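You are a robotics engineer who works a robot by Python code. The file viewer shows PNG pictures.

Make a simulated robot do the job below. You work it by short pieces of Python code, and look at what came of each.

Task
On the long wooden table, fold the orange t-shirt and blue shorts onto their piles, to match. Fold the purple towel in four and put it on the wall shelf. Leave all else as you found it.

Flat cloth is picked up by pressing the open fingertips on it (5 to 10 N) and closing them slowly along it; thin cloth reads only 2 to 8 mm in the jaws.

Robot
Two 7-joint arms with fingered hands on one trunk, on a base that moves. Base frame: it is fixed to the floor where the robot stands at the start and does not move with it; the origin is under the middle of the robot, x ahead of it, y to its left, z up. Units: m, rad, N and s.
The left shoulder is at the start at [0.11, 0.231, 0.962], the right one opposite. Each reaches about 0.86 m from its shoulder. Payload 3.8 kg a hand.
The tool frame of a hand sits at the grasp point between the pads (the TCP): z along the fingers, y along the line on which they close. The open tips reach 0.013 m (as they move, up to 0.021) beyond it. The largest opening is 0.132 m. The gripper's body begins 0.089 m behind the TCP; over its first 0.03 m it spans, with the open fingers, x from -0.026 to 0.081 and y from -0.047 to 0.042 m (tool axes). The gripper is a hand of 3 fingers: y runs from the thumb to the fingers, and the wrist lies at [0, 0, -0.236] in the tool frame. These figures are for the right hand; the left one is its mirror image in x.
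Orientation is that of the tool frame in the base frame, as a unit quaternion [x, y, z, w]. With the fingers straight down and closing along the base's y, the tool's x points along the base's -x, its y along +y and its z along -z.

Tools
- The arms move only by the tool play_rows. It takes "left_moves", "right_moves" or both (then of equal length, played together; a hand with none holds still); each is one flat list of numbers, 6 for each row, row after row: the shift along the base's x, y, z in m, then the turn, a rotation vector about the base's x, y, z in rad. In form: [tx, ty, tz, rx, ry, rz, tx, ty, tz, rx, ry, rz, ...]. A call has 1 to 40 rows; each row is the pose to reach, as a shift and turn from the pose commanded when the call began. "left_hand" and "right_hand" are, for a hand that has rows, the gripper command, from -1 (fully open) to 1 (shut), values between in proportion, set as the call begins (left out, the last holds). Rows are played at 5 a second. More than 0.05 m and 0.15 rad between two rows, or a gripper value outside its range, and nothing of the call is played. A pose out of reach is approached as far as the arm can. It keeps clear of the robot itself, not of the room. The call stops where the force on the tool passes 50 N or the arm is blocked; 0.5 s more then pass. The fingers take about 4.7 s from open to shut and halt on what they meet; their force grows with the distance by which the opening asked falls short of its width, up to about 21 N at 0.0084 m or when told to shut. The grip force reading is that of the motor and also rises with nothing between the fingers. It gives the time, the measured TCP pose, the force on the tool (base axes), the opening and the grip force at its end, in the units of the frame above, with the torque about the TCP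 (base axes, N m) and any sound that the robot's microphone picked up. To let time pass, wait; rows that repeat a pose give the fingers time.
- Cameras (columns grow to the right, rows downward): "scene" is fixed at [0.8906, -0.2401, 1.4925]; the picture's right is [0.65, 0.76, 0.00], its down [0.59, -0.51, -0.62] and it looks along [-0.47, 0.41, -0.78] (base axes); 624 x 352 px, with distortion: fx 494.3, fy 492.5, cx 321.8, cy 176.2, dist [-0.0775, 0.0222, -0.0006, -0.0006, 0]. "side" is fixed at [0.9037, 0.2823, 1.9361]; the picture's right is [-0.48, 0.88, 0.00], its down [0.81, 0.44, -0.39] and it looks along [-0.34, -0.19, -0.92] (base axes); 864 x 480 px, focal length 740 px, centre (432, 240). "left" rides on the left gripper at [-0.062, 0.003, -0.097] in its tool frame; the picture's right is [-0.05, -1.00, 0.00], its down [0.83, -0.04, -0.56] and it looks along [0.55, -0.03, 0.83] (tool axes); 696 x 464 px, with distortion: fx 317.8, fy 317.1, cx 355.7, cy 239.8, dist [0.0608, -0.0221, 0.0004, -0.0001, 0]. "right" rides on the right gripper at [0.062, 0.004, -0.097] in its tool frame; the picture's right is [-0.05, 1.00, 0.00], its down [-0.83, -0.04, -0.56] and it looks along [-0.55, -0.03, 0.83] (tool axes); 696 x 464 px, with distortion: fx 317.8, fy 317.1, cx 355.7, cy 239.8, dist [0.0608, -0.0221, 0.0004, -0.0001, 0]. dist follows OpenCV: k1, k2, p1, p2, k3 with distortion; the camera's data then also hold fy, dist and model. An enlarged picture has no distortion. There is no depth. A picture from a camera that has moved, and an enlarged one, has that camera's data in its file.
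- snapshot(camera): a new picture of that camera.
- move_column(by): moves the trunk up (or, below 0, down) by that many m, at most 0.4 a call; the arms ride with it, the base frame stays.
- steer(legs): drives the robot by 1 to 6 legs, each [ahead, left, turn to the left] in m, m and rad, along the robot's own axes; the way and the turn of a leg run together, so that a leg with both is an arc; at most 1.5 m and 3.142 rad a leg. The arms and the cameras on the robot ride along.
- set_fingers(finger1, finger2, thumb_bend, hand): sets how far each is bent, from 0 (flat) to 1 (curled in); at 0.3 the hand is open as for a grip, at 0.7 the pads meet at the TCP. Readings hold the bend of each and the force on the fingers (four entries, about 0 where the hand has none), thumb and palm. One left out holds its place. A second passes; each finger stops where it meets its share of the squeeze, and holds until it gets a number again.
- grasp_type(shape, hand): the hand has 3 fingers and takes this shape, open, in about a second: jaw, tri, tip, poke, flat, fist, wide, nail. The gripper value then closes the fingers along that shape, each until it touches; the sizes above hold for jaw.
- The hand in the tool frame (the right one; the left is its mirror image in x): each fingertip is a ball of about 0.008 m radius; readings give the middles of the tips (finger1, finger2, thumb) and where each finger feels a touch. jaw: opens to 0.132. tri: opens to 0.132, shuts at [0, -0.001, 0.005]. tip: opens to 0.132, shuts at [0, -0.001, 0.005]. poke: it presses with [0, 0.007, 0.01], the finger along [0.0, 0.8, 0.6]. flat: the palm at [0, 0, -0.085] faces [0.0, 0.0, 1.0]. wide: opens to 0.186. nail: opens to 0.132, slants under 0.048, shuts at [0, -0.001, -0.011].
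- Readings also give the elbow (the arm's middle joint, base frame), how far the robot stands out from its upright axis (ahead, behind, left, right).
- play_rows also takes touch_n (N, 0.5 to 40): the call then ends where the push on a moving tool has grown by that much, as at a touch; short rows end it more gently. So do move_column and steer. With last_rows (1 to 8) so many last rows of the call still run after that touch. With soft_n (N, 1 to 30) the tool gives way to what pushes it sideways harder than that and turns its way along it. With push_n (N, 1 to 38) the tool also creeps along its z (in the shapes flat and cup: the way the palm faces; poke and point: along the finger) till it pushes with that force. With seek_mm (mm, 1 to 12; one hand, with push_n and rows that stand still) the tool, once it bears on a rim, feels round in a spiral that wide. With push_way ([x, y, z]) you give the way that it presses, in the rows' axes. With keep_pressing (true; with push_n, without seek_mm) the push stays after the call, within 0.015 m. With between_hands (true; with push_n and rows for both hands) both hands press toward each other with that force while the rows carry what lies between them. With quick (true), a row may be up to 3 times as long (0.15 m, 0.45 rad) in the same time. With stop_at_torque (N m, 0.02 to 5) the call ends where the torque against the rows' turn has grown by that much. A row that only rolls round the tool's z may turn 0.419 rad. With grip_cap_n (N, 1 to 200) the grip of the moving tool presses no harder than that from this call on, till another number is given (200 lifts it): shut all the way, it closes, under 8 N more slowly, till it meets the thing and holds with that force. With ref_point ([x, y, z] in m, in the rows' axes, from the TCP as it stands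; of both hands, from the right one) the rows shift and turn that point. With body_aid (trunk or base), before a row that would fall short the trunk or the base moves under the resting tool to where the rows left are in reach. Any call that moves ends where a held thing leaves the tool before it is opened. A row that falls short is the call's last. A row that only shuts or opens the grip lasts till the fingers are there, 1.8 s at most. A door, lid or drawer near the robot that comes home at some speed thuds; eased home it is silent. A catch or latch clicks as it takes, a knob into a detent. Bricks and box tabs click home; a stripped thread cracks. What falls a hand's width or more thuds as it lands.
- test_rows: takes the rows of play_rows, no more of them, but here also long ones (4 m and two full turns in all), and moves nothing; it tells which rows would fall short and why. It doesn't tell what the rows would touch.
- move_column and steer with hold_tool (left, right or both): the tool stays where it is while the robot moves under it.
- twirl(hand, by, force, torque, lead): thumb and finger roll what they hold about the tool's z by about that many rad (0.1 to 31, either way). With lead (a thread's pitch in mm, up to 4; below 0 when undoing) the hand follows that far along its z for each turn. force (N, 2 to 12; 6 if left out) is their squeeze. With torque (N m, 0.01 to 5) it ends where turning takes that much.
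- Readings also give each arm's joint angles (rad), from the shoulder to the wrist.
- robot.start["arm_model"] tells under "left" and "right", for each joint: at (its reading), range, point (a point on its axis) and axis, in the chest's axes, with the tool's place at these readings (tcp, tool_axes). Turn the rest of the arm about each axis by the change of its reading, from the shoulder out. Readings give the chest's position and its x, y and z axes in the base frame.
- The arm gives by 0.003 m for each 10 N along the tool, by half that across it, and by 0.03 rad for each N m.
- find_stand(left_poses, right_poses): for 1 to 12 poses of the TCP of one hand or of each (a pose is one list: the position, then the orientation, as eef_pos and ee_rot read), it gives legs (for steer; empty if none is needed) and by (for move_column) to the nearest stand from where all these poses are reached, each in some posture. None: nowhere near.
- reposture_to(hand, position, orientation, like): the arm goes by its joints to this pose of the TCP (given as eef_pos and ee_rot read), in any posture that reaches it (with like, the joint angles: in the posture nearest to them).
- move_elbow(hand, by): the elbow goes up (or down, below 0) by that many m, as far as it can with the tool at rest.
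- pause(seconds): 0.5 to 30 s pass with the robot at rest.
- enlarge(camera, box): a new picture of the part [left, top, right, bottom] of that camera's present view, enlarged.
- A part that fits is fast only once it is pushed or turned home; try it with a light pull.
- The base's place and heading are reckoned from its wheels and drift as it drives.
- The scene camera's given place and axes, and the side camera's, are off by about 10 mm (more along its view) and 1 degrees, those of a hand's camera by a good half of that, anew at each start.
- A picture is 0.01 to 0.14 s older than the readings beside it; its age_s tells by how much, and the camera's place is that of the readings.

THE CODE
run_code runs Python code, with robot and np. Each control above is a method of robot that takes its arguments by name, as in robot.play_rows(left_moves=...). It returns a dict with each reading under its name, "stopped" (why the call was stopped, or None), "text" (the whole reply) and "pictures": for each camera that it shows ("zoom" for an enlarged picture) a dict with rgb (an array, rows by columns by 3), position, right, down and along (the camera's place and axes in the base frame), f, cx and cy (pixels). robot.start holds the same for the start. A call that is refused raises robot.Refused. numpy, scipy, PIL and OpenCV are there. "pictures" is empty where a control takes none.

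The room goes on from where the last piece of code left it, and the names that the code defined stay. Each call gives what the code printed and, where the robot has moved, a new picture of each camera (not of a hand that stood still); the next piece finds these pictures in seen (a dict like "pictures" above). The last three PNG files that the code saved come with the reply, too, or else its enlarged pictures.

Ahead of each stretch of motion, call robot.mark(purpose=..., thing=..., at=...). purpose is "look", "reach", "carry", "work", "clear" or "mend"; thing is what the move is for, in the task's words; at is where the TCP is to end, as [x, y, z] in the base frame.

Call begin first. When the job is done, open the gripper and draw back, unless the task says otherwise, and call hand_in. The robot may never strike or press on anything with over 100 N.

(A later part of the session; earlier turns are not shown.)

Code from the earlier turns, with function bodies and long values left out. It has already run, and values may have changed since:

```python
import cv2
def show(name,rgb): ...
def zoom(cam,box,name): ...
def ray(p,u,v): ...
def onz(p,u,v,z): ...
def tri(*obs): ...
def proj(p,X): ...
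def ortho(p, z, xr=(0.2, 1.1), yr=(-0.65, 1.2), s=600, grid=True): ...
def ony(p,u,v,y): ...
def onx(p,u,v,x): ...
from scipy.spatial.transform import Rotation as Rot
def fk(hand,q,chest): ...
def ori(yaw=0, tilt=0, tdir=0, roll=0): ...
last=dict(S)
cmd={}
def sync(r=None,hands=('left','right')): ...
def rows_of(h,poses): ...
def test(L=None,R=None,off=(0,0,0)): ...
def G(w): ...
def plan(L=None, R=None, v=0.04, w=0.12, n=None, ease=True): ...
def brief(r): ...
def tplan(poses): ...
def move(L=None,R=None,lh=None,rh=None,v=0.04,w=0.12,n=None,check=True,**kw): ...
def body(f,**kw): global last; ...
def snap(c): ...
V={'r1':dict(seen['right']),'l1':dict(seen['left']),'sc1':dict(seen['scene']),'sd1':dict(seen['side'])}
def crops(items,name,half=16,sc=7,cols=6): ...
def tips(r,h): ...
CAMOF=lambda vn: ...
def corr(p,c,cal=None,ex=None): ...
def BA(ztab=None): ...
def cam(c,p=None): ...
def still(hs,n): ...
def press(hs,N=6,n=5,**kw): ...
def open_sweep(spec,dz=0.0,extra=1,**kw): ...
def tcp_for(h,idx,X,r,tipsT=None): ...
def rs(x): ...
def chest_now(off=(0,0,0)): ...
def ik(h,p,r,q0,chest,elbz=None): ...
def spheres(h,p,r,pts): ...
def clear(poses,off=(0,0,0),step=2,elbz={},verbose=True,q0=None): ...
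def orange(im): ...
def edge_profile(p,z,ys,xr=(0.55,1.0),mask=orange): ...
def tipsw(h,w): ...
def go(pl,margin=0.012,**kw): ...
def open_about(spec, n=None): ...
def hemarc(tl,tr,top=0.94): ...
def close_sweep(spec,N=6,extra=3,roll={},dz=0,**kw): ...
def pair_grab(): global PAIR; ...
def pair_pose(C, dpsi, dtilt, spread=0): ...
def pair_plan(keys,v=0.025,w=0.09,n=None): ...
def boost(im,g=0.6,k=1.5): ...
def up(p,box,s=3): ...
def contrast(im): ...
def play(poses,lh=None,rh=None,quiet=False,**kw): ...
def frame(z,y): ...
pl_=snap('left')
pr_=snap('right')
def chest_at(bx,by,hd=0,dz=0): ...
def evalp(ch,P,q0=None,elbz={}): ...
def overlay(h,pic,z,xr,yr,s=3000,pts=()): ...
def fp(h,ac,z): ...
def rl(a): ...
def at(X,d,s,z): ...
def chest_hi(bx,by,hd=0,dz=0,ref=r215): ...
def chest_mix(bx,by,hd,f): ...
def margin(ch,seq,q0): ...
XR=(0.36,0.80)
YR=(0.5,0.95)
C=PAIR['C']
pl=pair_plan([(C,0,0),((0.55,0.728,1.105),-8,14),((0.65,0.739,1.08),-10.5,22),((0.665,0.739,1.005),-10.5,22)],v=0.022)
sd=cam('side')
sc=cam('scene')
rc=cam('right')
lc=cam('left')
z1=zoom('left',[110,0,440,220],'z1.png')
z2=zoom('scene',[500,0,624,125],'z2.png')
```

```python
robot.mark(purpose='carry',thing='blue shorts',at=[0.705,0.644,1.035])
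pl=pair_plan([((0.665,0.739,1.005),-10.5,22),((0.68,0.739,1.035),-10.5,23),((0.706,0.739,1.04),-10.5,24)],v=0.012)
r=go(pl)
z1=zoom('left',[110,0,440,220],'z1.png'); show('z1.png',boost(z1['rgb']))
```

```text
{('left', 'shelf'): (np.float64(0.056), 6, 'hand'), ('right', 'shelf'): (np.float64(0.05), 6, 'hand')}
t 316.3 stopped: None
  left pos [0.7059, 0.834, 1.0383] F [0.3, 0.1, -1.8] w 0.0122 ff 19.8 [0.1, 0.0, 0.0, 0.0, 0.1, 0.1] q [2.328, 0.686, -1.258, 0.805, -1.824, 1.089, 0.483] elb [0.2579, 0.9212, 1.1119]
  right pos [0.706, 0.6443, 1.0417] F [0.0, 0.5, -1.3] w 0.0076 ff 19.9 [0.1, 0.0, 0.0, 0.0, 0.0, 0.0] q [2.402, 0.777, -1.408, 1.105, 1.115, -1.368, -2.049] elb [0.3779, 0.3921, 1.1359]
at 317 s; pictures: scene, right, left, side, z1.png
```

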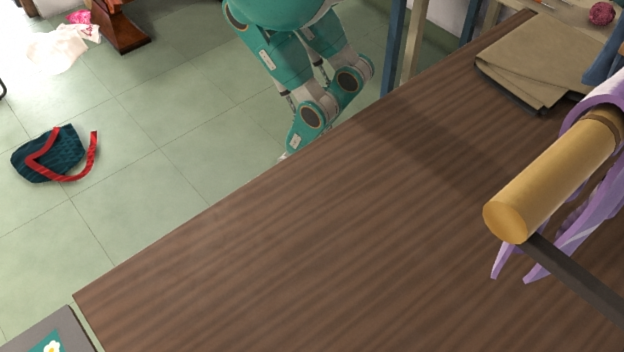

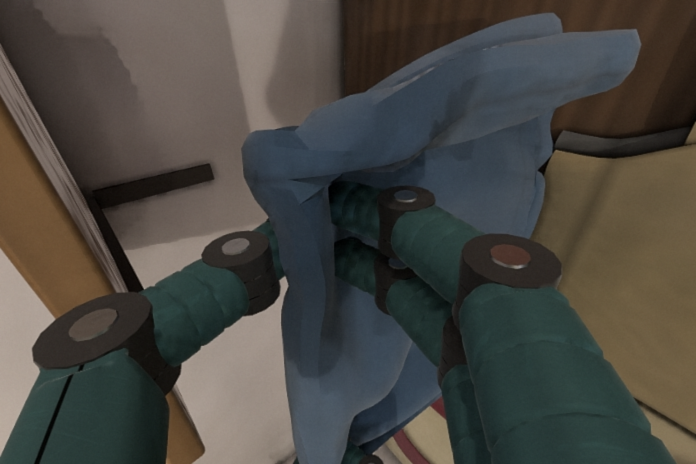

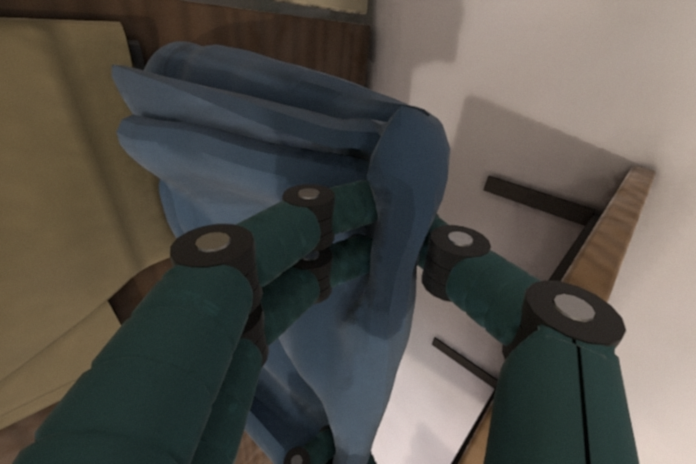

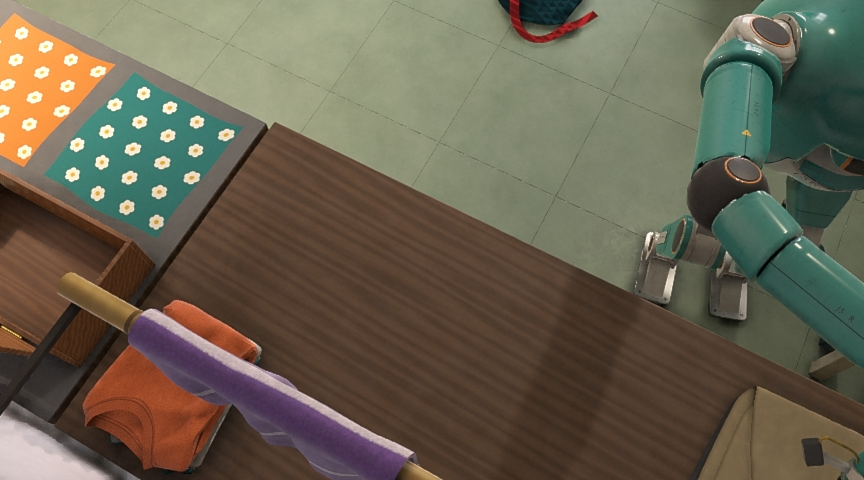

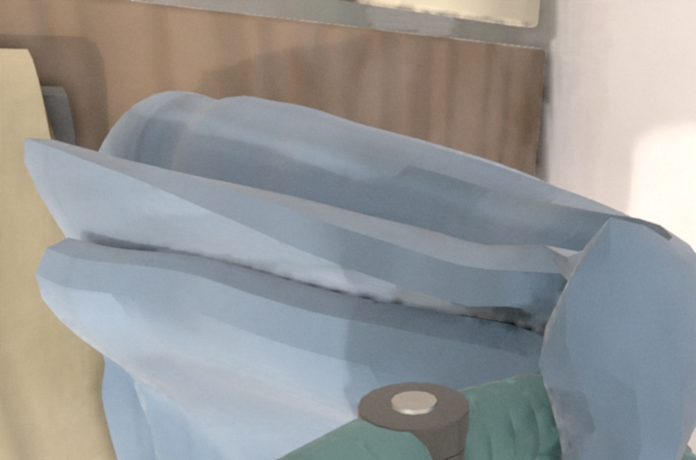

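```python
robot.mark(purpose='carry',thing='blue shorts',at=[0.49,0.644,0.85])
pl=pair_plan([((0.706,0.739,1.04),-10.5,24),((0.675,0.739,1.0),-10.5,24),((0.585,0.739,0.922),-10.5,27),((0.52,0.739,0.866),-10.5,30),((0.492,0.739,0.85),-10.5,31)],v=0.014)
print(len(pl['left']))
r=go(pl)
```

```text
26
{('left', 'shelf'): (np.float64(0.057), 0, 'hand'), ('right', 'shelf'): (np.float64(0.051), 0, 'hand')}
t 323.3 stopped: None
  left pos [0.4927, 0.8341, 0.848] F [0.7, -0.4, -1.2] w 0.0122 ff 19.7 [0.0, 0.0, 0.1, 0.0, 0.0, 0.0] q [1.876, 1.239, -1.358, 2.183, -2.574, 1.136, 1.471] elb [0.1491, 1.087, 1.0309]
  right pos [0.4923, 0.6442, 0.8514] F [0.7, 0.1, -0.4] w 0.0076 ff 19.7 [0.0, 0.0, 0.0, 0.0, 0.0, 0.1] q [2.166, 0.81, -1.58, 2.126, 0.717, -1.754, -1.119] elb [0.3959, 0.3689, 1.064]
at 323 s; pictures: scene, right, left, side
```

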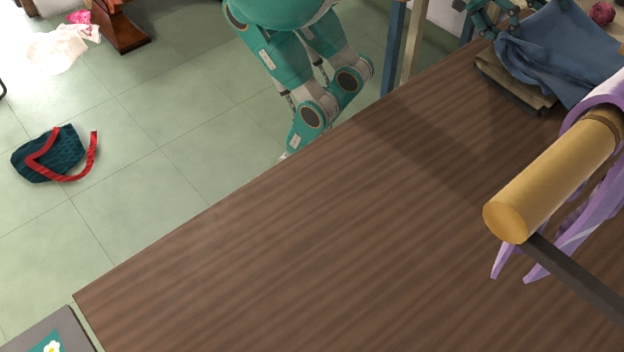

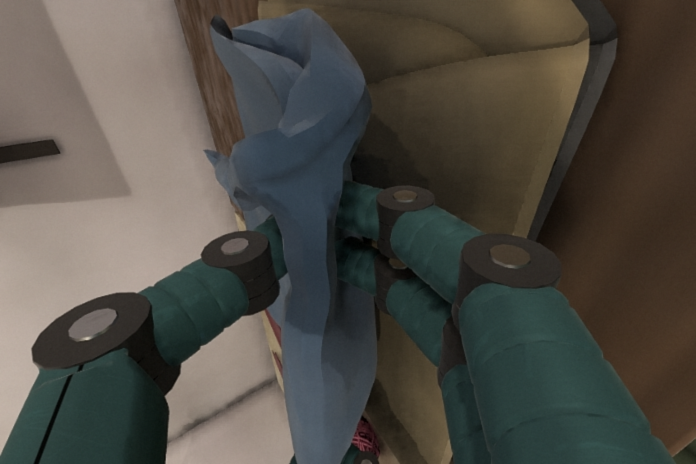

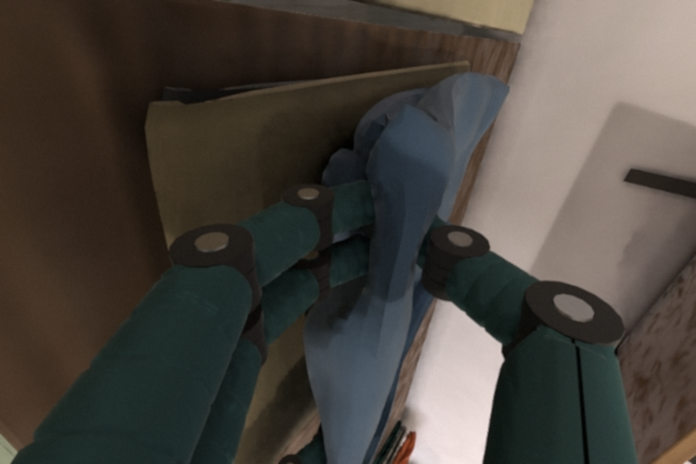

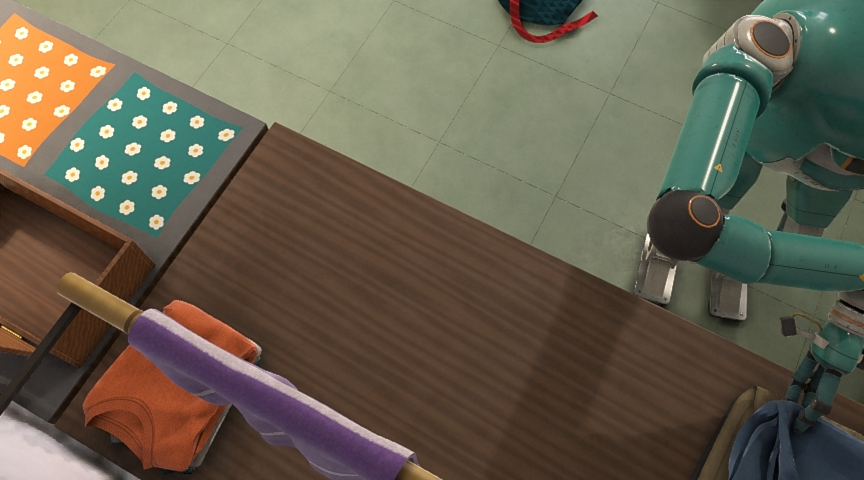

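```python
sd=cam('side'); sc=cam('scene'); rc=cam('right'); lc=cam('left')
z2=zoom('scene',[460,0,624,125],'z2.png'); show('z2.png',boost(z2['rgb']))
z1=zoom('side',[684,350,864,480],'z1.png'); show('z1.png',boost(z1['rgb']))
XR=(0.36,0.80);YR=(0.5,0.95)
show('o1.png',np.hstack([overlay('right',p,z,XR,YR,1300) for p,z in ((corr(z2,'scene'),0.84),(corr(z1,'side'),0.85),(lc,0.82))]))
```

```text
at 324 s; pictures: z2.png, z1.png, o1.png
```

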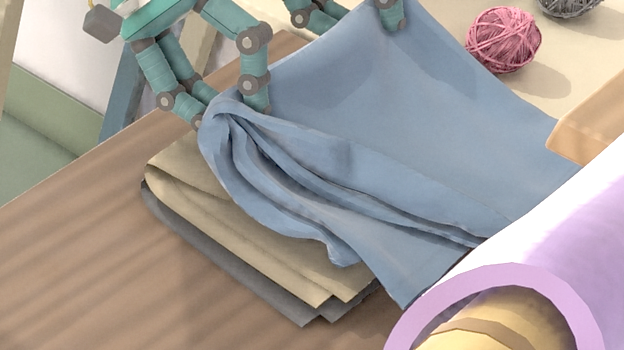

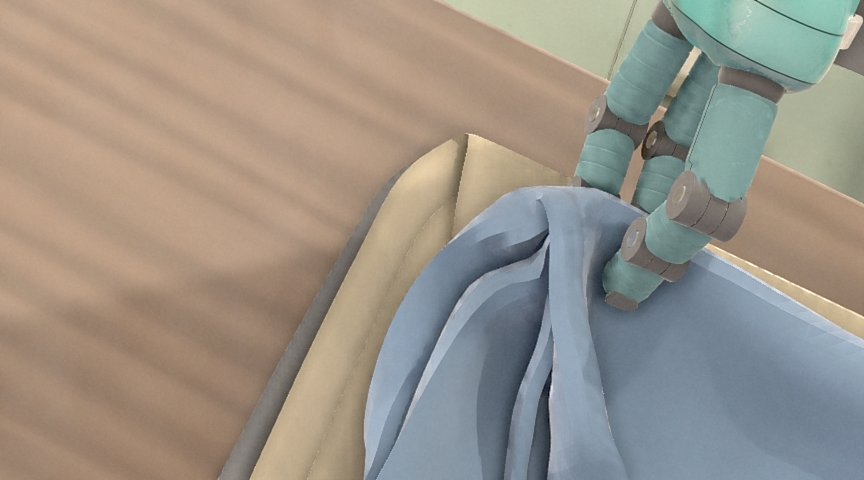

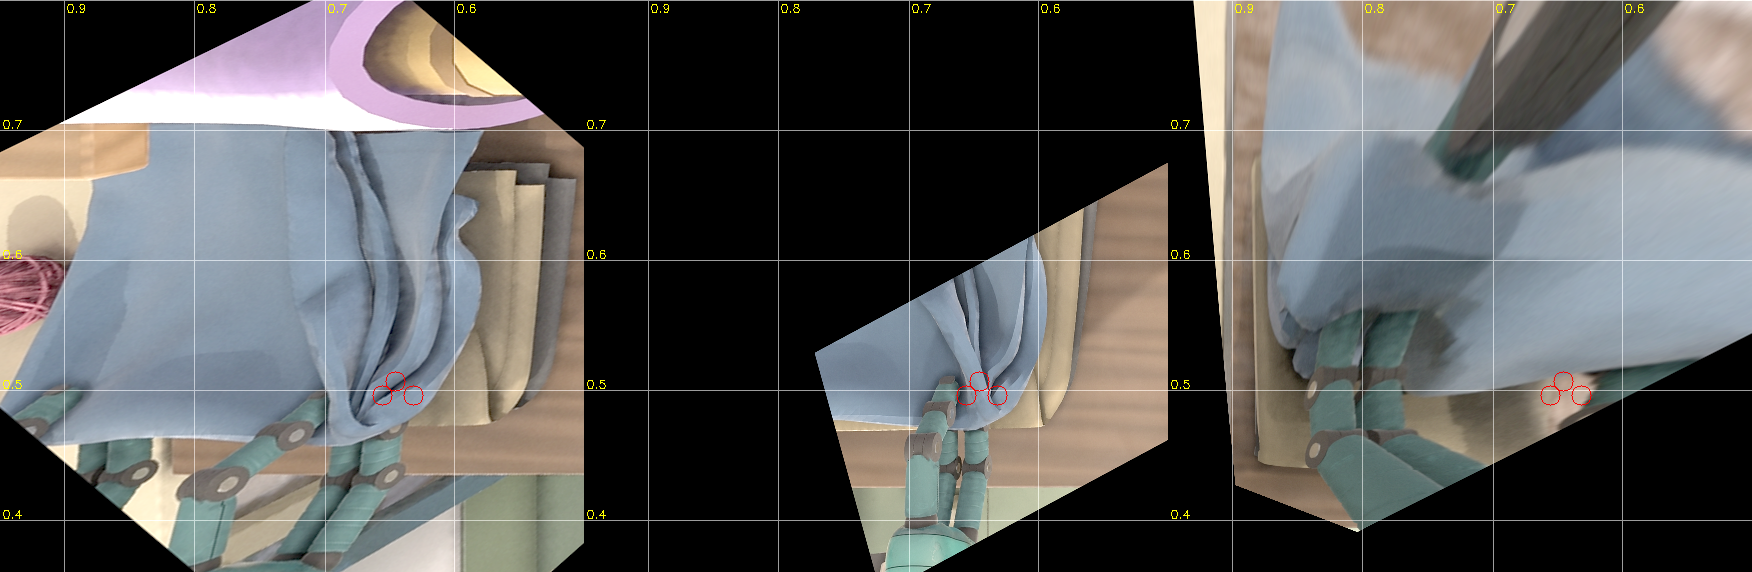

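```python
pl=pair_plan([((0.492,0.739,0.85),-10.5,31),((0.482,0.736,0.846),-10.5,31)],n=3)
r=go(pl,quiet=True)
robot.mark(purpose='clear',thing='blue shorts',at=[0.42,0.641,0.86])
pl=open_about({h:dict(idx=[0,1],r1=cmd[h][1],w=0.045,d=(-0.006,0,-0.002)) for h in cmd})
print([pl[h][-1][0].round(3) for h in pl],[tips(last,h).round(3) for h in pl])
r=go(pl,lh=G(0.045),rh=G(0.045))
print([tips(last,h).round(3) for h in pl])
```

```text
{}
[array([0.486, 0.831, 0.856]), array([0.486, 0.642, 0.861])] [array([[0.487, 0.842, 0.847],
       [0.487, 0.819, 0.848],
       [0.5  , 0.831, 0.864]]), array([[0.486, 0.629, 0.845],
       [0.485, 0.653, 0.844],
       [0.496, 0.643, 0.862]])]
{}
t 326.7 stopped: None
  left pos [0.4858, 0.8311, 0.8554] F [0.4, -0.1, -0.8] w 0.045 ff 0.1 [0.0, 0.0, 0.0, 0.0, 0.0, 0.0] q [1.909, 1.251, -1.365, 2.213, -2.552, 1.155, 1.482] elb [0.1478, 1.087, 1.0361]
  right pos [0.4865, 0.642, 0.8615] F [-0.3, -0.1, 0.0] w 0.0475 ff 0.0 [0.0, 0.0, 0.0, 0.1, 0.1, 0.0] q [2.204, 0.82, -1.578, 2.152, 0.756, -1.766, -1.108] elb [0.395, 0.3679, 1.073]
[array([[0.474, 0.842, 0.828],
       [0.473, 0.819, 0.827],
       [0.508, 0.832, 0.879]]), array([[0.473, 0.629, 0.834],
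       [0.473, 0.653, 0.833],
       [0.508, 0.643, 0.886]])]
at 327 s; pictures: scene, right, left, side
```

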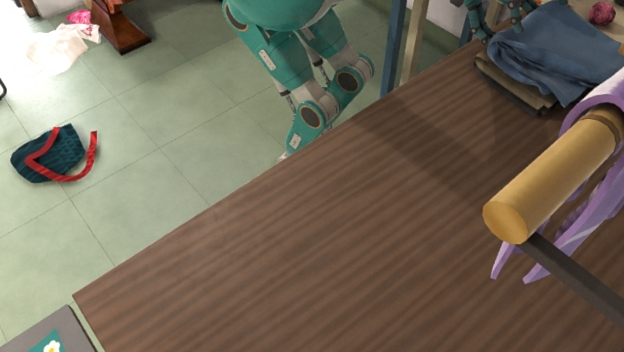

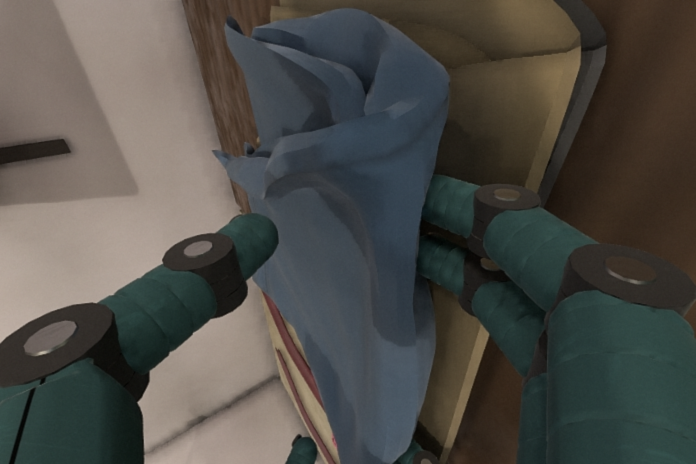

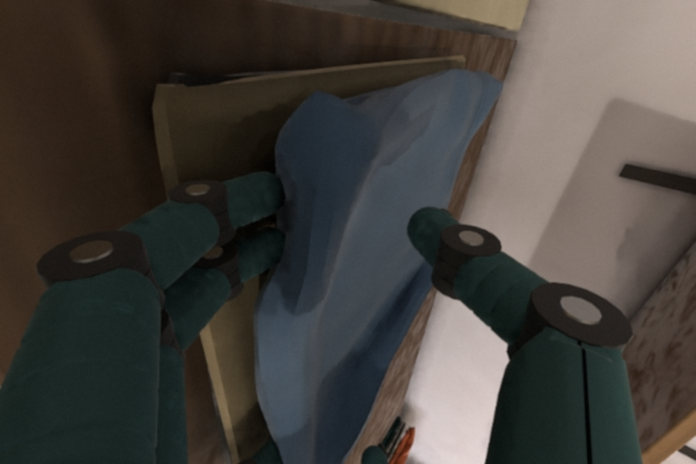

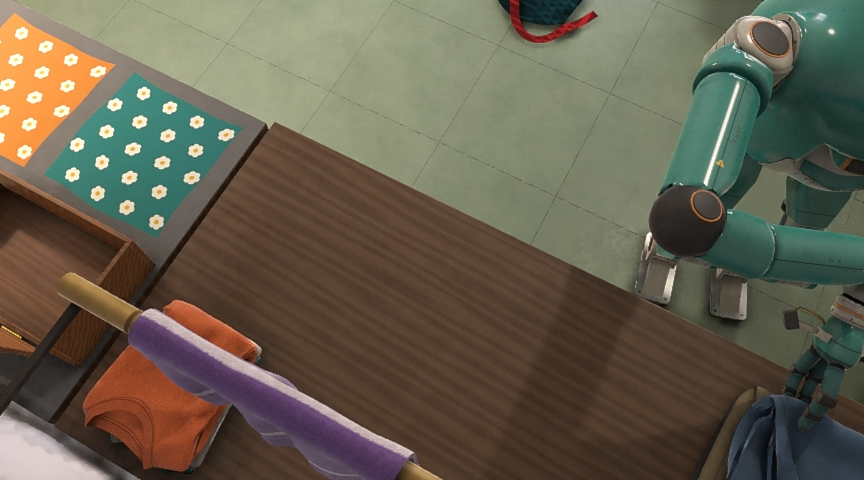

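```python
robot.mark(purpose='clear',thing='blue shorts',at=[0.47,0.62,1.03])
pL,rL=cmd['left']; pR,rR=cmd['right']
pl=plan(L=[(pL+[-0.032,0,0.003],ori(90,53)),(pL+[-0.04,0,0.06],ori(90,43)),((0.47,0.82,1.03),ori(90,27))],
        R=[(pR+[-0.032,0,0.003],ori(90,53)),(pR+[-0.04,0,0.06],ori(90,43)),((0.47,0.60,1.03),ori(90,27))],v=0.022)
r=go(pl)
```

```text
{}
t 329.7 stopped: None
  left pos [0.4694, 0.82, 1.0301] F [0.1, 0.1, -0.6] w 0.0446 ff 0.1 [0.0, 0.1, 0.0, 0.0, 0.1, 0.1] q [2.398, 1.129, -1.232, 1.703, -1.534, 1.557, 0.892] elb [0.174, 1.0329, 1.1478]
  right pos [0.4703, 0.6001, 1.0305] F [0.4, 0.1, -0.2] w 0.0475 ff 0.1 [0.0, 0.1, 0.0, 0.1, 0.0, 0.1] q [2.454, 1.033, -1.22, 1.826, 1.571, -1.808, -1.592] elb [0.3629, 0.311, 1.1621]
at 330 s; pictures: scene, right, left, side
```

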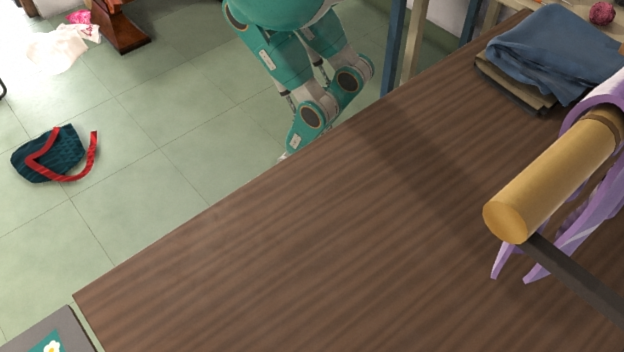

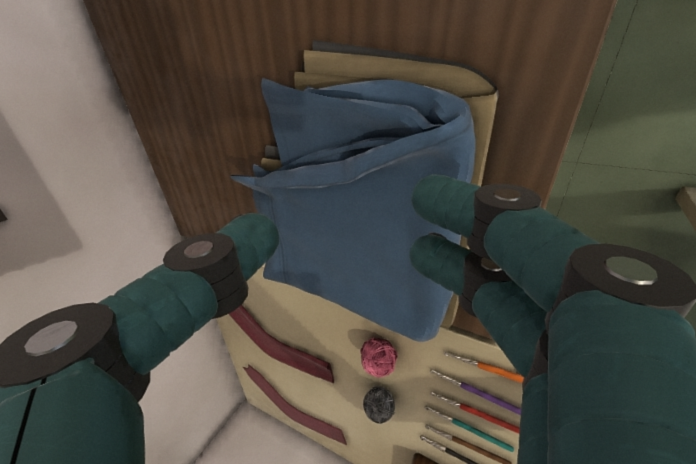

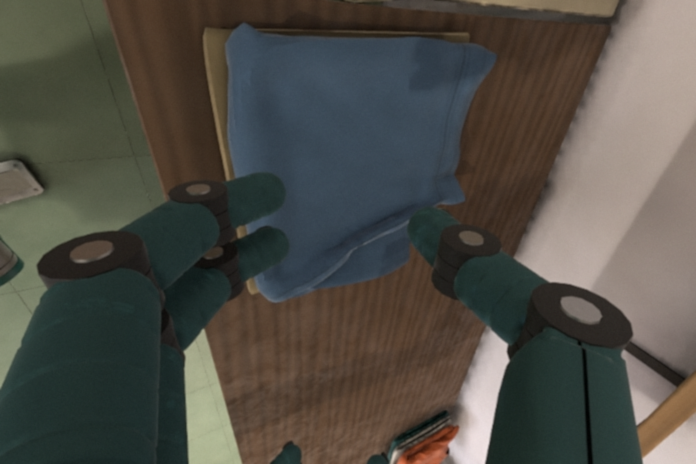

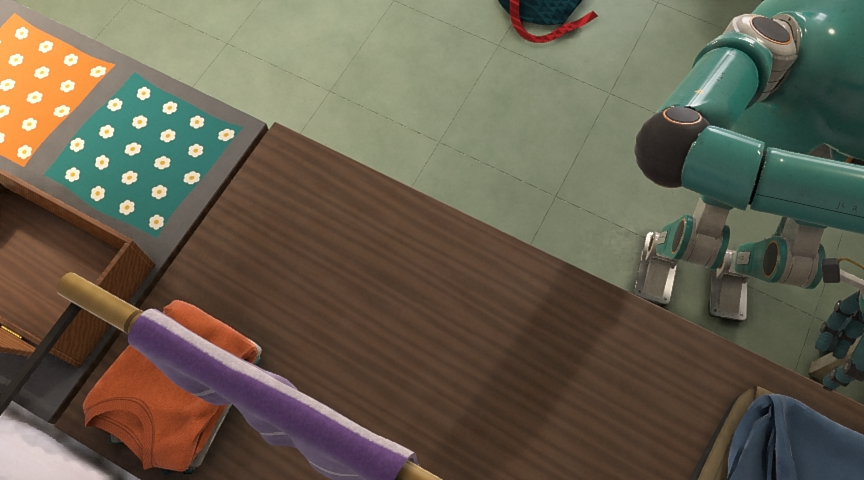

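```python
sd=cam('side'); sc=cam('scene'); rc=cam('right'); lc=cam('left')
z2=zoom('scene',[460,0,624,125],'z2.png'); show('z2.png',boost(z2['rgb']))
XR=(0.38,0.82);YR=(0.5,0.95)
show('o1.png',np.hstack([boost(ortho(p,z,XR,YR,1300)) for p,z in ((lc,0.83),(rc,0.83),(corr(z2,'scene'),0.83))]))
```

```text
at 330 s; pictures: z2.png, o1.png
```

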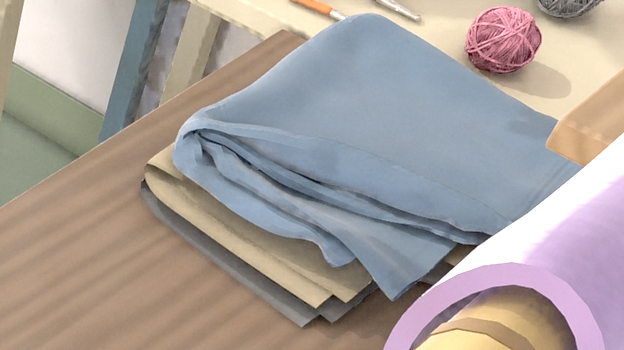

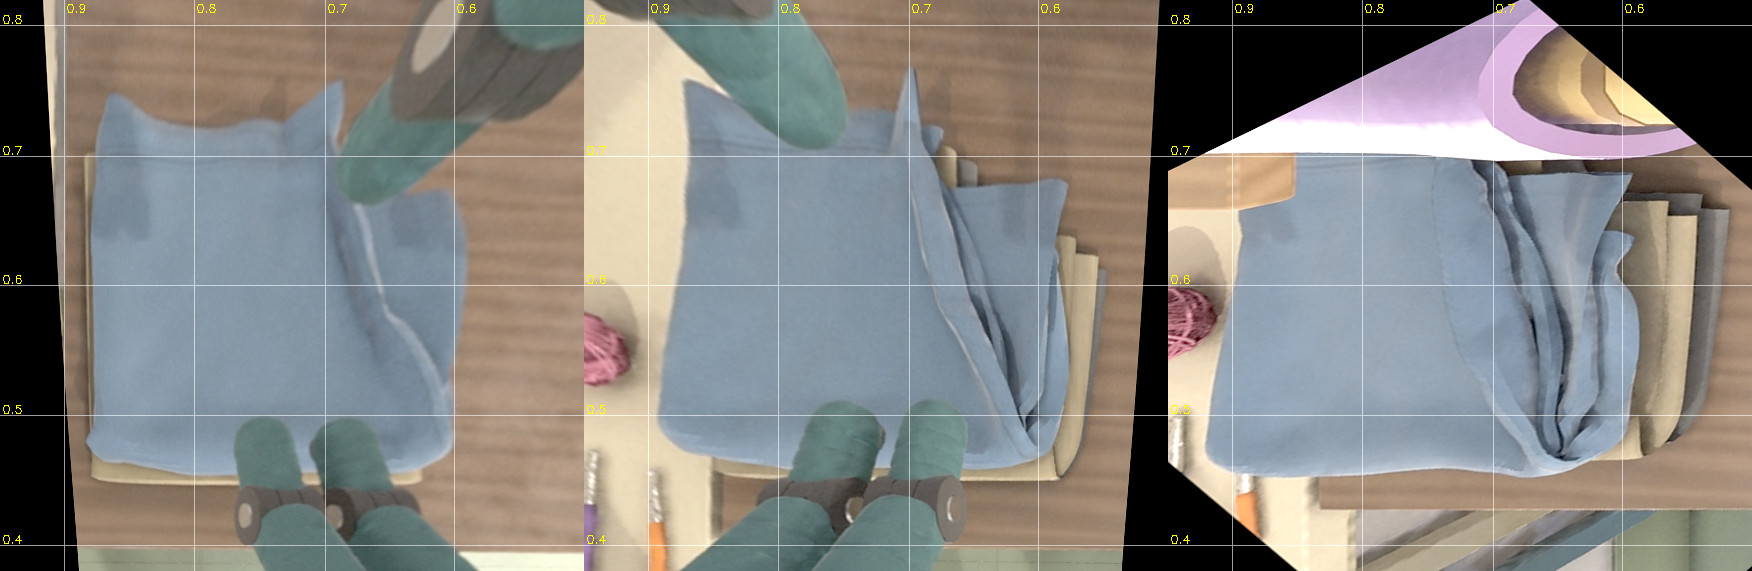

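```python
def rcorr(p,off): 
    q=dict(p); q['position']=np.array(p['position'])+off; return q
rc2=rcorr(rc,[0,0.012,0])
for nm,a,b in [('waist right tip',(463,198),(232,176)),('waist left tip',(495,57),(264,277)),('near left',(243,24),(425,338)),('near right',(272,300),(466,108)),('lip',(355,246),(365,176)),('pile nl',(205,29),(447,327))]:
    print(nm,tri((lc,*a),(rc2,*b)))
z1=zoom('right',[210,40,510,240],'z1.png'); show('z1.png',boost(z1['rgb']))
z3=zoom('left',[190,10,520,310],'z3.png'); show('z3.png',boost(z3['rgb']))
```

```text
waist right tip (array([0.7426, 0.6997, 0.844 ]), [0.0031, 0.0031])
waist left tip (array([0.735 , 0.8644, 0.844 ]), [0.0033, 0.0033])
near left (array([0.4805, 0.8827, 0.8389]), [0.0023, 0.0023])
near right (array([0.472 , 0.6088, 0.8313]), [0.0002, 0.0002])
lip (array([0.5641, 0.673 , 0.8479]), [0.008, 0.008])
pile nl (array([0.4586, 0.8779, 0.8141]), [0.0033, 0.0033])
at 330 s; pictures: z1.png, z3.png
```

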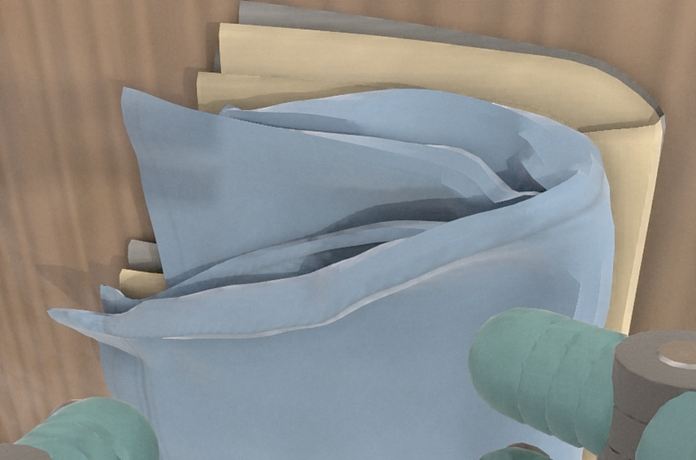

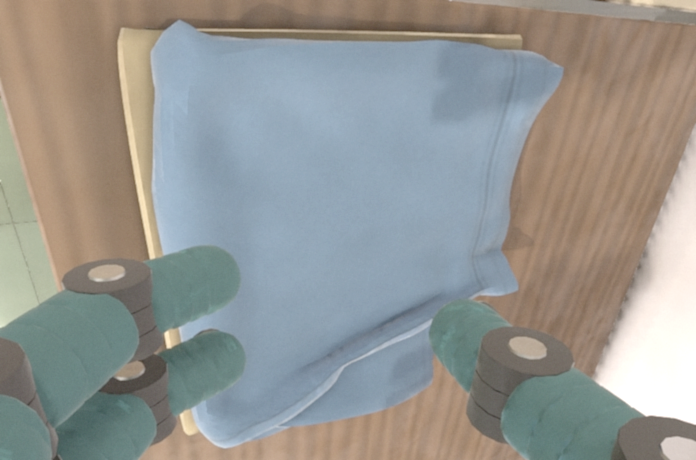

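```python
V['shorts_l']=lc; V['shorts_r']=rc
zs=zoom('scene',[440,50,624,310],'t1.png'); show('t1.png',cv2.resize(zs['rgb'],None,fx=2,fy=2,interpolation=cv2.INTER_CUBIC))
zd=zoom('side',[40,250,460,480],'t2.png'); show('t2.png',cv2.resize(zd['rgb'],None,fx=1.5,fy=1.5,interpolation=cv2.INTER_CUBIC))
show('t3.png',np.hstack([V['lshelf']['rgb'],pr_['rgb']]))
print(zs['rgb'].shape,zd['rgb'].shape)
```

```text
(350, 624, 3) (480, 864, 3)
at 330 s; pictures: t1.png, t2.png, t3.png
```

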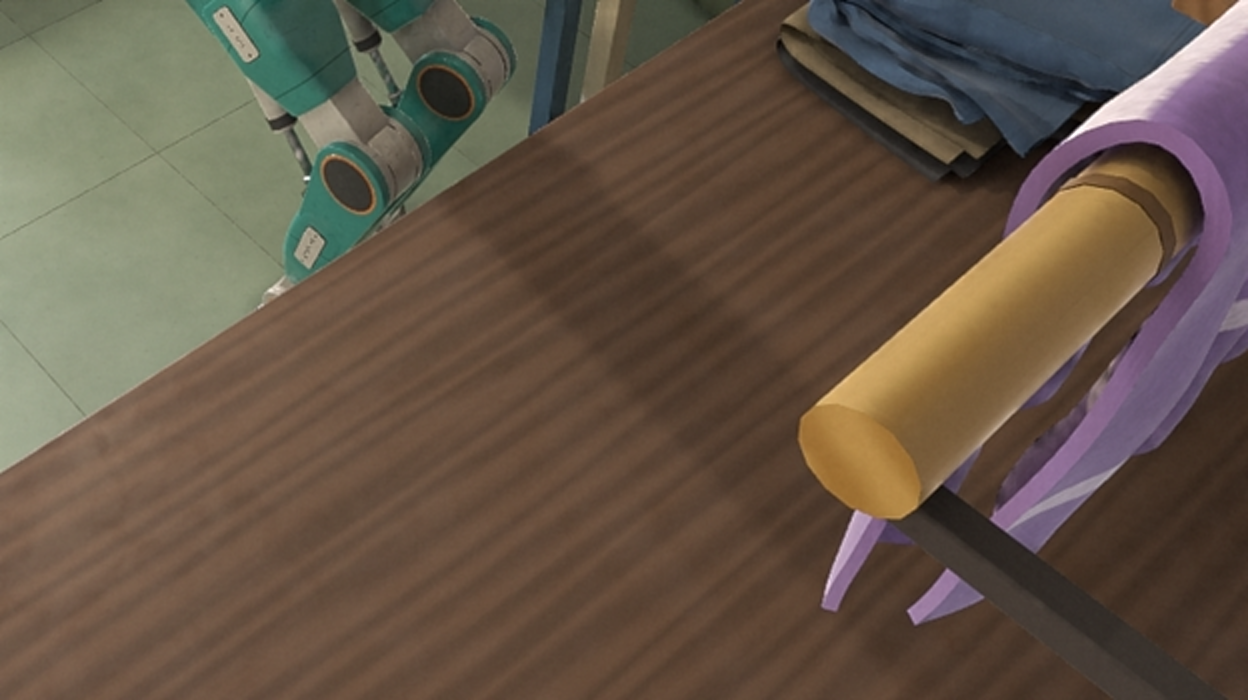

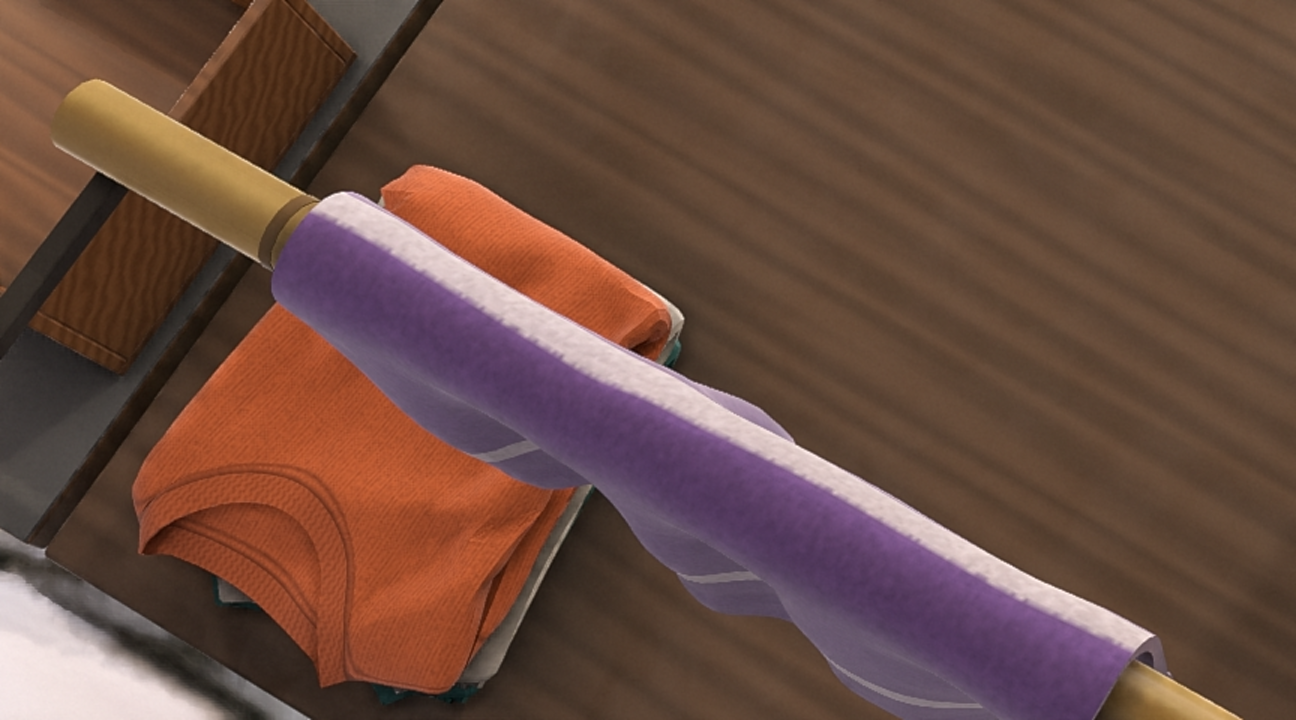

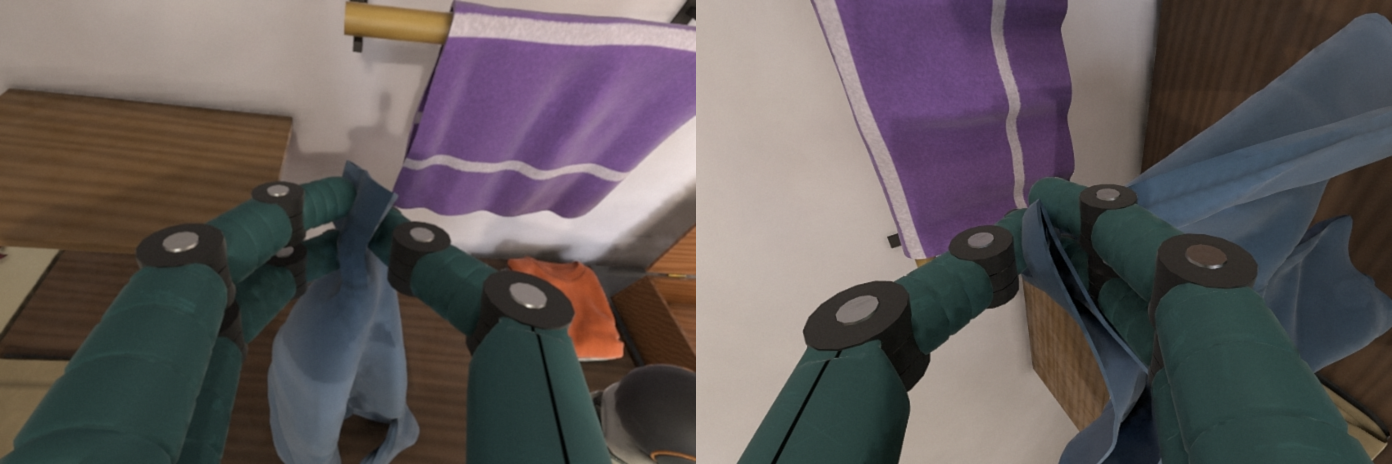

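```python
L0=V['lshelf']; R0p=corr(pr_,'right'); L1=corr(pl_,'left'); zsc=corr(zs,'scene'); zdc=corr(zd,'side')
print('near R corner',tri((zsc,830/2,608/2),(R0p,1075-696,-999+999+0)) if 0 else '')
for nm,uv,x in [('near hem L',(394,198),0.845),('near stripe L',(407,163),0.845),('far stripe L',(413,129),0.878),('wide top L',(452,15),0.85),('wide bot L',(449,38),0.845),('near hem R',(582,216),0.84),('near stripe R',(628,177),0.84)]:
    print(nm,onx(L0,*uv,x).round(3))
for y in (-0.02,-0.03,-0.04): print('scene corners',y,ony(zsc,415,304,y).round(3),ony(zsc,457.5,311,y).round(3))
print('rail end',tri((zsc,430,230),(zdc,72/1.5,112/1.5)))
print('towel R top',tri((zsc,565,62),(zdc,300/1.5,222/1.5)))
q0={h:last[h+'_joint angles'] for h in cmd}
def pp(C,t,sp=0.2,psi=0):
    Rz=Rot.from_euler('z',psi,degrees=True)
    return {'left':(np.array(C)+Rz.apply([0,sp/2,0]),ori(90+psi,t,psi)),'right':(np.array(C)-Rz.apply([0,sp/2,0]),ori(90+psi,t,psi))}
for f in (1.0,1.25):
  for bx in (0.14,0.19):
    print(f,bx); print('\n'.join('   '+s for s in margin(chest_mix(bx,0.106,0,f),[pp((0.6,0.106,1.25),45),pp((0.80,0.106,1.37),58),pp((0.86,0.106,1.328),58),pp((0.72,0.106,1.45),62),pp((0.62,0.106,1.40),58)],q0)))
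```

```text
near R corner 
near hem L [0.845 0.253 1.135]
near stripe L [0.845 0.248 1.191]
far stripe L [0.878 0.244 1.212]
wide top L [0.85  0.243 1.329]
wide bot L [0.845 0.242 1.315]
near hem R [0.84  0.015 1.132]
near stripe R [0.84  0.009 1.198]
scene corners -0.02 [ 0.855 -0.02   1.142] [ 0.876 -0.02   1.165]
scene corners -0.03 [ 0.857 -0.03   1.158] [ 0.877 -0.03   1.18 ]
scene corners -0.04 [ 0.858 -0.04   1.174] [ 0.878 -0.04   1.195]
rail end (array([ 0.8635, -0.111 ,  1.3264]), [0.0, 0.0])
towel R top (array([ 0.8576, -0.0255,  1.3417]), [0.0025, 0.0025])
1.0 0.14
   l e0.000 m0.29(j6) q4 2.02 ez1.33 | r e0.000 m0.23(j6) q4 2.01 ez1.32
   l e0.000 m0.38(j1) q4 1.20 ez1.34 | r e0.000 m0.41(j1) q4 1.20 ez1.34
   l e0.000 m0.48(j1) q4 1.06 ez1.32 | r e0.000 m0.51(j1) q4 1.05 ez1.31
   l e0.000 m0.22(j1) q4 1.26 ez1.38 | r e0.000 m0.25(j1) q4 1.26 ez1.37
   l e0.000 m0.17(j1) q4 1.68 ez1.38 | r e0.000 m0.22(j1) q4 1.68 ez1.37
1.0 0.19
   l e0.000 m0.25(j6) q4 2.13 ez1.35 | r e0.000 m0.18(j6) q4 2.12 ez1.34
   l e0.000 m0.33(j1) q4 1.41 ez1.35 | r e0.000 m0.38(j1) q4 1.41 ez1.34
   l e0.000 m0.44(j1) q4 1.32 ez1.33 | r e0.000 m0.48(j1) q4 1.32 ez1.32
   l e0.000 m0.16(j1) q4 1.42 ez1.39 | r e0.000 m0.21(j1) q4 1.42 ez1.38
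   l e0.000 m0.10(j1) q4 1.78 ez1.39 | r e0.000 m0.16(j6) q4 1.77 ez1.38
1.25 0.14
   l e0.000 m0.36(j6) q4 2.11 ez1.36 | r e0.000 m0.32(j6) q4 2.10 ez1.36
   l e0.000 m0.51(j1) q4 1.32 ez1.37 | r e0.000 m0.54(j1) q4 1.32 ez1.36
   l e0.000 m0.60(j1) q4 1.16 ez1.35 | r e0.000 m0.63(j1) q4 1.15 ez1.34
   l e0.000 m0.35(j1) q4 1.42 ez1.41 | r e0.000 m0.38(j1) q4 1.42 ez1.40
   l e0.000 m0.30(j1) q4 1.82 ez1.41 | r e0.000 m0.30(j6) q4 1.81 ez1.40
1.25 0.19
   l e0.000 m0.28(j4) q4 2.23 ez1.38 | r e0.000 m0.27(j6) q4 2.22 ez1.37
   l e0.000 m0.46(j1) q4 1.53 ez1.38 | r e0.000 m0.51(j1) q4 1.52 ez1.37
   l e0.000 m0.56(j1) q4 1.42 ez1.36 | r e0.000 m0.61(j1) q4 1.41 ez1.35
   l e0.000 m0.29(j1) q4 1.58 ez1.42 | r e0.000 m0.34(j1) q4 1.57 ez1.41
   l e0.000 m0.22(j1) q4 1.92 ez1.42 | r e0.000 m0.22(j6) q4 1.91 ez1.41
at 330 s; pictures: none, as the robot has not moved
```

```python
robot.mark(purpose='reach',thing='purple towel',at=[0.73,0.006,1.40])
r=body(robot.move_column,by=0.14)
b=last['robot x, y, heading']; Rb=Rot.from_euler('z',b[2]); B=np.array([b[0],b[1],0])
P=pp((0.57,0,1.40),58,0.2)
pl=plan(L=[(B+Rb.apply(P['left'][0]),Rb*P['left'][1])],R=[(B+Rb.apply(P['right'][0]),Rb*P['right'][1])],v=0.035)
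r=go(pl,lh=G(0.06),rh=G(0.06))
b=last['robot x, y, heading']; th=-b[2]; D=np.array([0.16-b[0],0.106-b[1],0])
w=Rot.from_euler('z',-(b[2]+th/2)).apply(D)/np.sinc(th/2/np.pi)
r=body(robot.steer,legs=[[float(w[0]),float(w[1]),float(th)]])
```

```text
t 331.9 stopped: None
  left pos [0.4715, 0.8198, 1.1673] F [-0.1, 0.5, -0.5] w 0.0446 ff 0.2 [0.0, 0.0, 0.0, 0.0, 0.0, 0.0] q [1.937, 0.934, -1.04, 1.503, -1.663, 1.602, 0.763] elb [0.1571, 1.004, 1.267]
  right pos [0.4713, 0.6003, 1.1677] F [-0.1, 0.0, 0.1] w 0.0475 ff 0.1 [0.0, 0.1, 0.0, 0.0, 0.0, 0.0] q [1.929, 0.834, -0.953, 1.658, 1.353, -1.913, -1.742] elb [0.3382, 0.3259, 1.261]
  base [-0.0799, 0.5742, 0.242] chest [-0.0716, 0.5724, 1.1593] [[0.9412, 0.233, -0.2447], [-0.2404, 0.9707, 0.0], [0.2376, 0.0589, 0.9696]] travel [-0.454, 0.027] out [0.64, 0.28, 0.43, 0.4]
{}
t 334.2 stopped: None
  left pos [0.4485, 0.8082, 1.4024] F [0.2, -0.1, -0.5] w 0.059 ff 0.0 [0.0, 0.1, 0.0, 0.1, 0.0, 0.0] q [2.293, 0.946, -1.0, 1.534, -1.948, 1.689, 1.019] elb [0.124, 0.9742, 1.3619]
  right pos [0.4968, 0.6132, 1.4021] F [0.0, 0.1, 0.2] w 0.0598 ff 0.1 [0.0, 0.1, 0.0, 0.0, 0.1, 0.0] q [2.337, 0.951, -1.073, 1.531, 1.229, -1.648, -2.098] elb [0.2829, 0.309, 1.3708]
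t 339.2 stopped: None
  left pos [0.7288, 0.2077, 1.4029] F [0.0, 0.1, -0.4] w 0.059 ff 0.0 [0.0, 0.1, 0.1, 0.0, 0.0, 0.0] q [2.293, 0.946, -1.0, 1.534, -1.948, 1.689, 1.019] elb [0.453, 0.4432, 1.3621]
  right pos [0.7302, 0.0068, 1.4024] F [0.0, 0.1, -0.1] w 0.0598 ff 0.1 [0.0, 0.1, 0.0, 0.0, 0.0, 0.0] q [2.337, 0.951, -1.072, 1.532, 1.229, -1.648, -2.096] elb [0.452, -0.2398, 1.3718]
  base [0.1637, 0.099, 0.011] chest [0.1678, 0.0997, 1.1593] [[0.9695, 0.0063, -0.245], [-0.0066, 1.0, -0.0005], [0.245, 0.0021, 0.9695]] travel [-0.454, 0.027] out [0.6, 0.28, 0.41, 0.41]
at 339 s; pictures: scene, right, left, side
```

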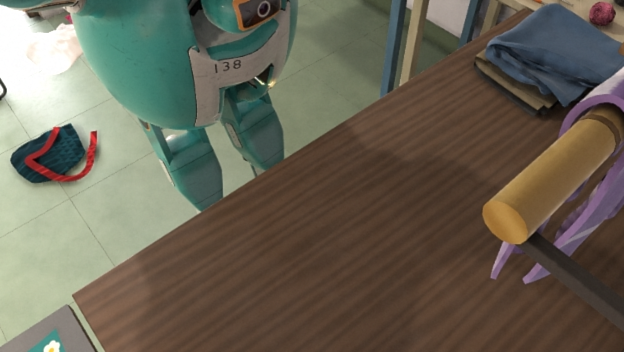

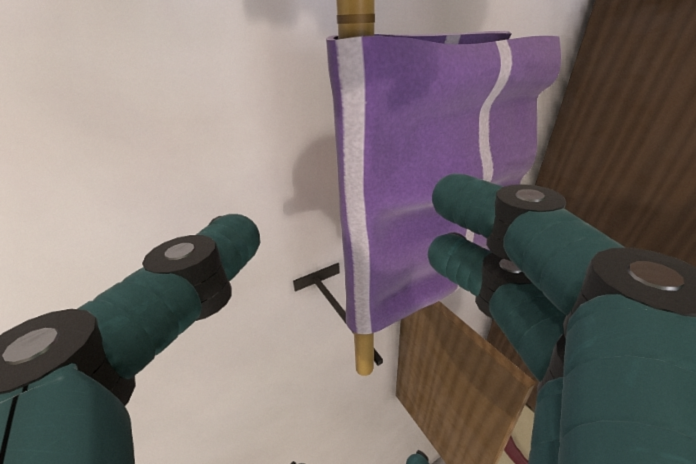

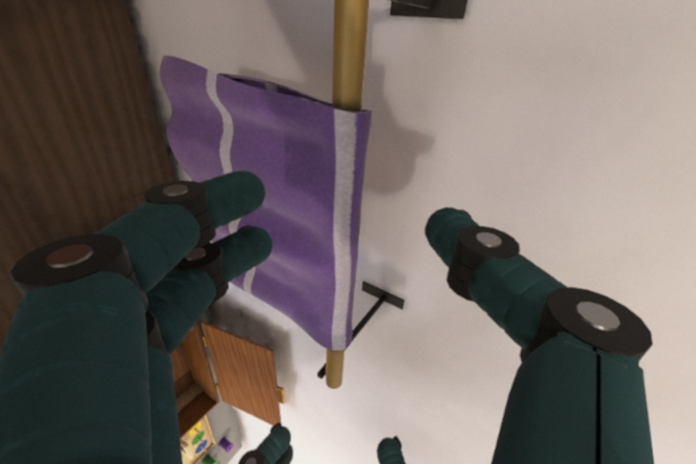

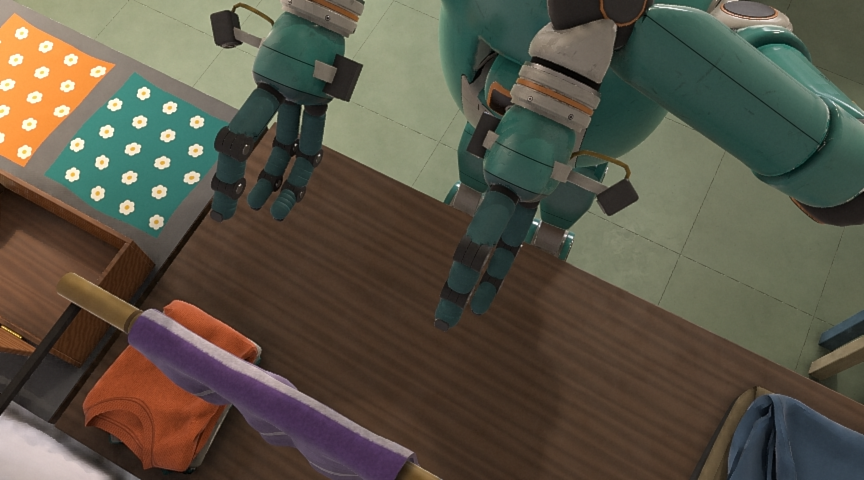

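```python
sd=cam('side'); sc=cam('scene'); rc=cam('right'); lc=cam('left')
zr=zoom('right',[300,0,580,120],'z1.png'); zl=zoom('left',[140,30,400,160],'z2.png')
show('z1.png',np.vstack([cv2.resize(zr['rgb'],None,fx=1.6,fy=1.6),cv2.resize(zl['rgb'],None,fx=1.6,fy=1.6)]))
zs2=zoom('side',[190,140,530,345],'z2.png'); zs2=corr(zs2,'side'); im=np.ascontiguousarray(boost(zs2['rgb']).astype(np.uint8))
for h in cmd:
    for uv in proj(zs2,tips(last,h)): cv2.circle(im,tuple(int(x) for x in uv),int(0.008*zs2['f']/0.57),(255,0,0),1)
show('z2.png',im)
zr=corr(zr,'right'); zl=corr(zl,'left'); print(zr['rgb'].shape)
print('stripe L end',tri((lc,345,110),(rc,363,333)),'stripe R end',tri((rc,350,38),(lc,339,349)))
print('rail L end',tri((lc,351,0),(rc,364,372)))
print('near thin L',tri((lc,212,70),(rc,478,284)))
```

```text
(460, 696, 3)
stripe L end (array([0.846 , 0.2239, 1.3268]), [0.0032, 0.0032]) stripe R end (array([ 0.849 , -0.0474,  1.3254]), [0.0018, 0.0018])
rail L end (array([0.8418, 0.2854, 1.331 ]), [0.0028, 0.0028])
near thin L (array([0.8461, 0.2321, 1.1658]), [0.0108, 0.0108])
at 339 s; pictures: z1.png, z2.png
```

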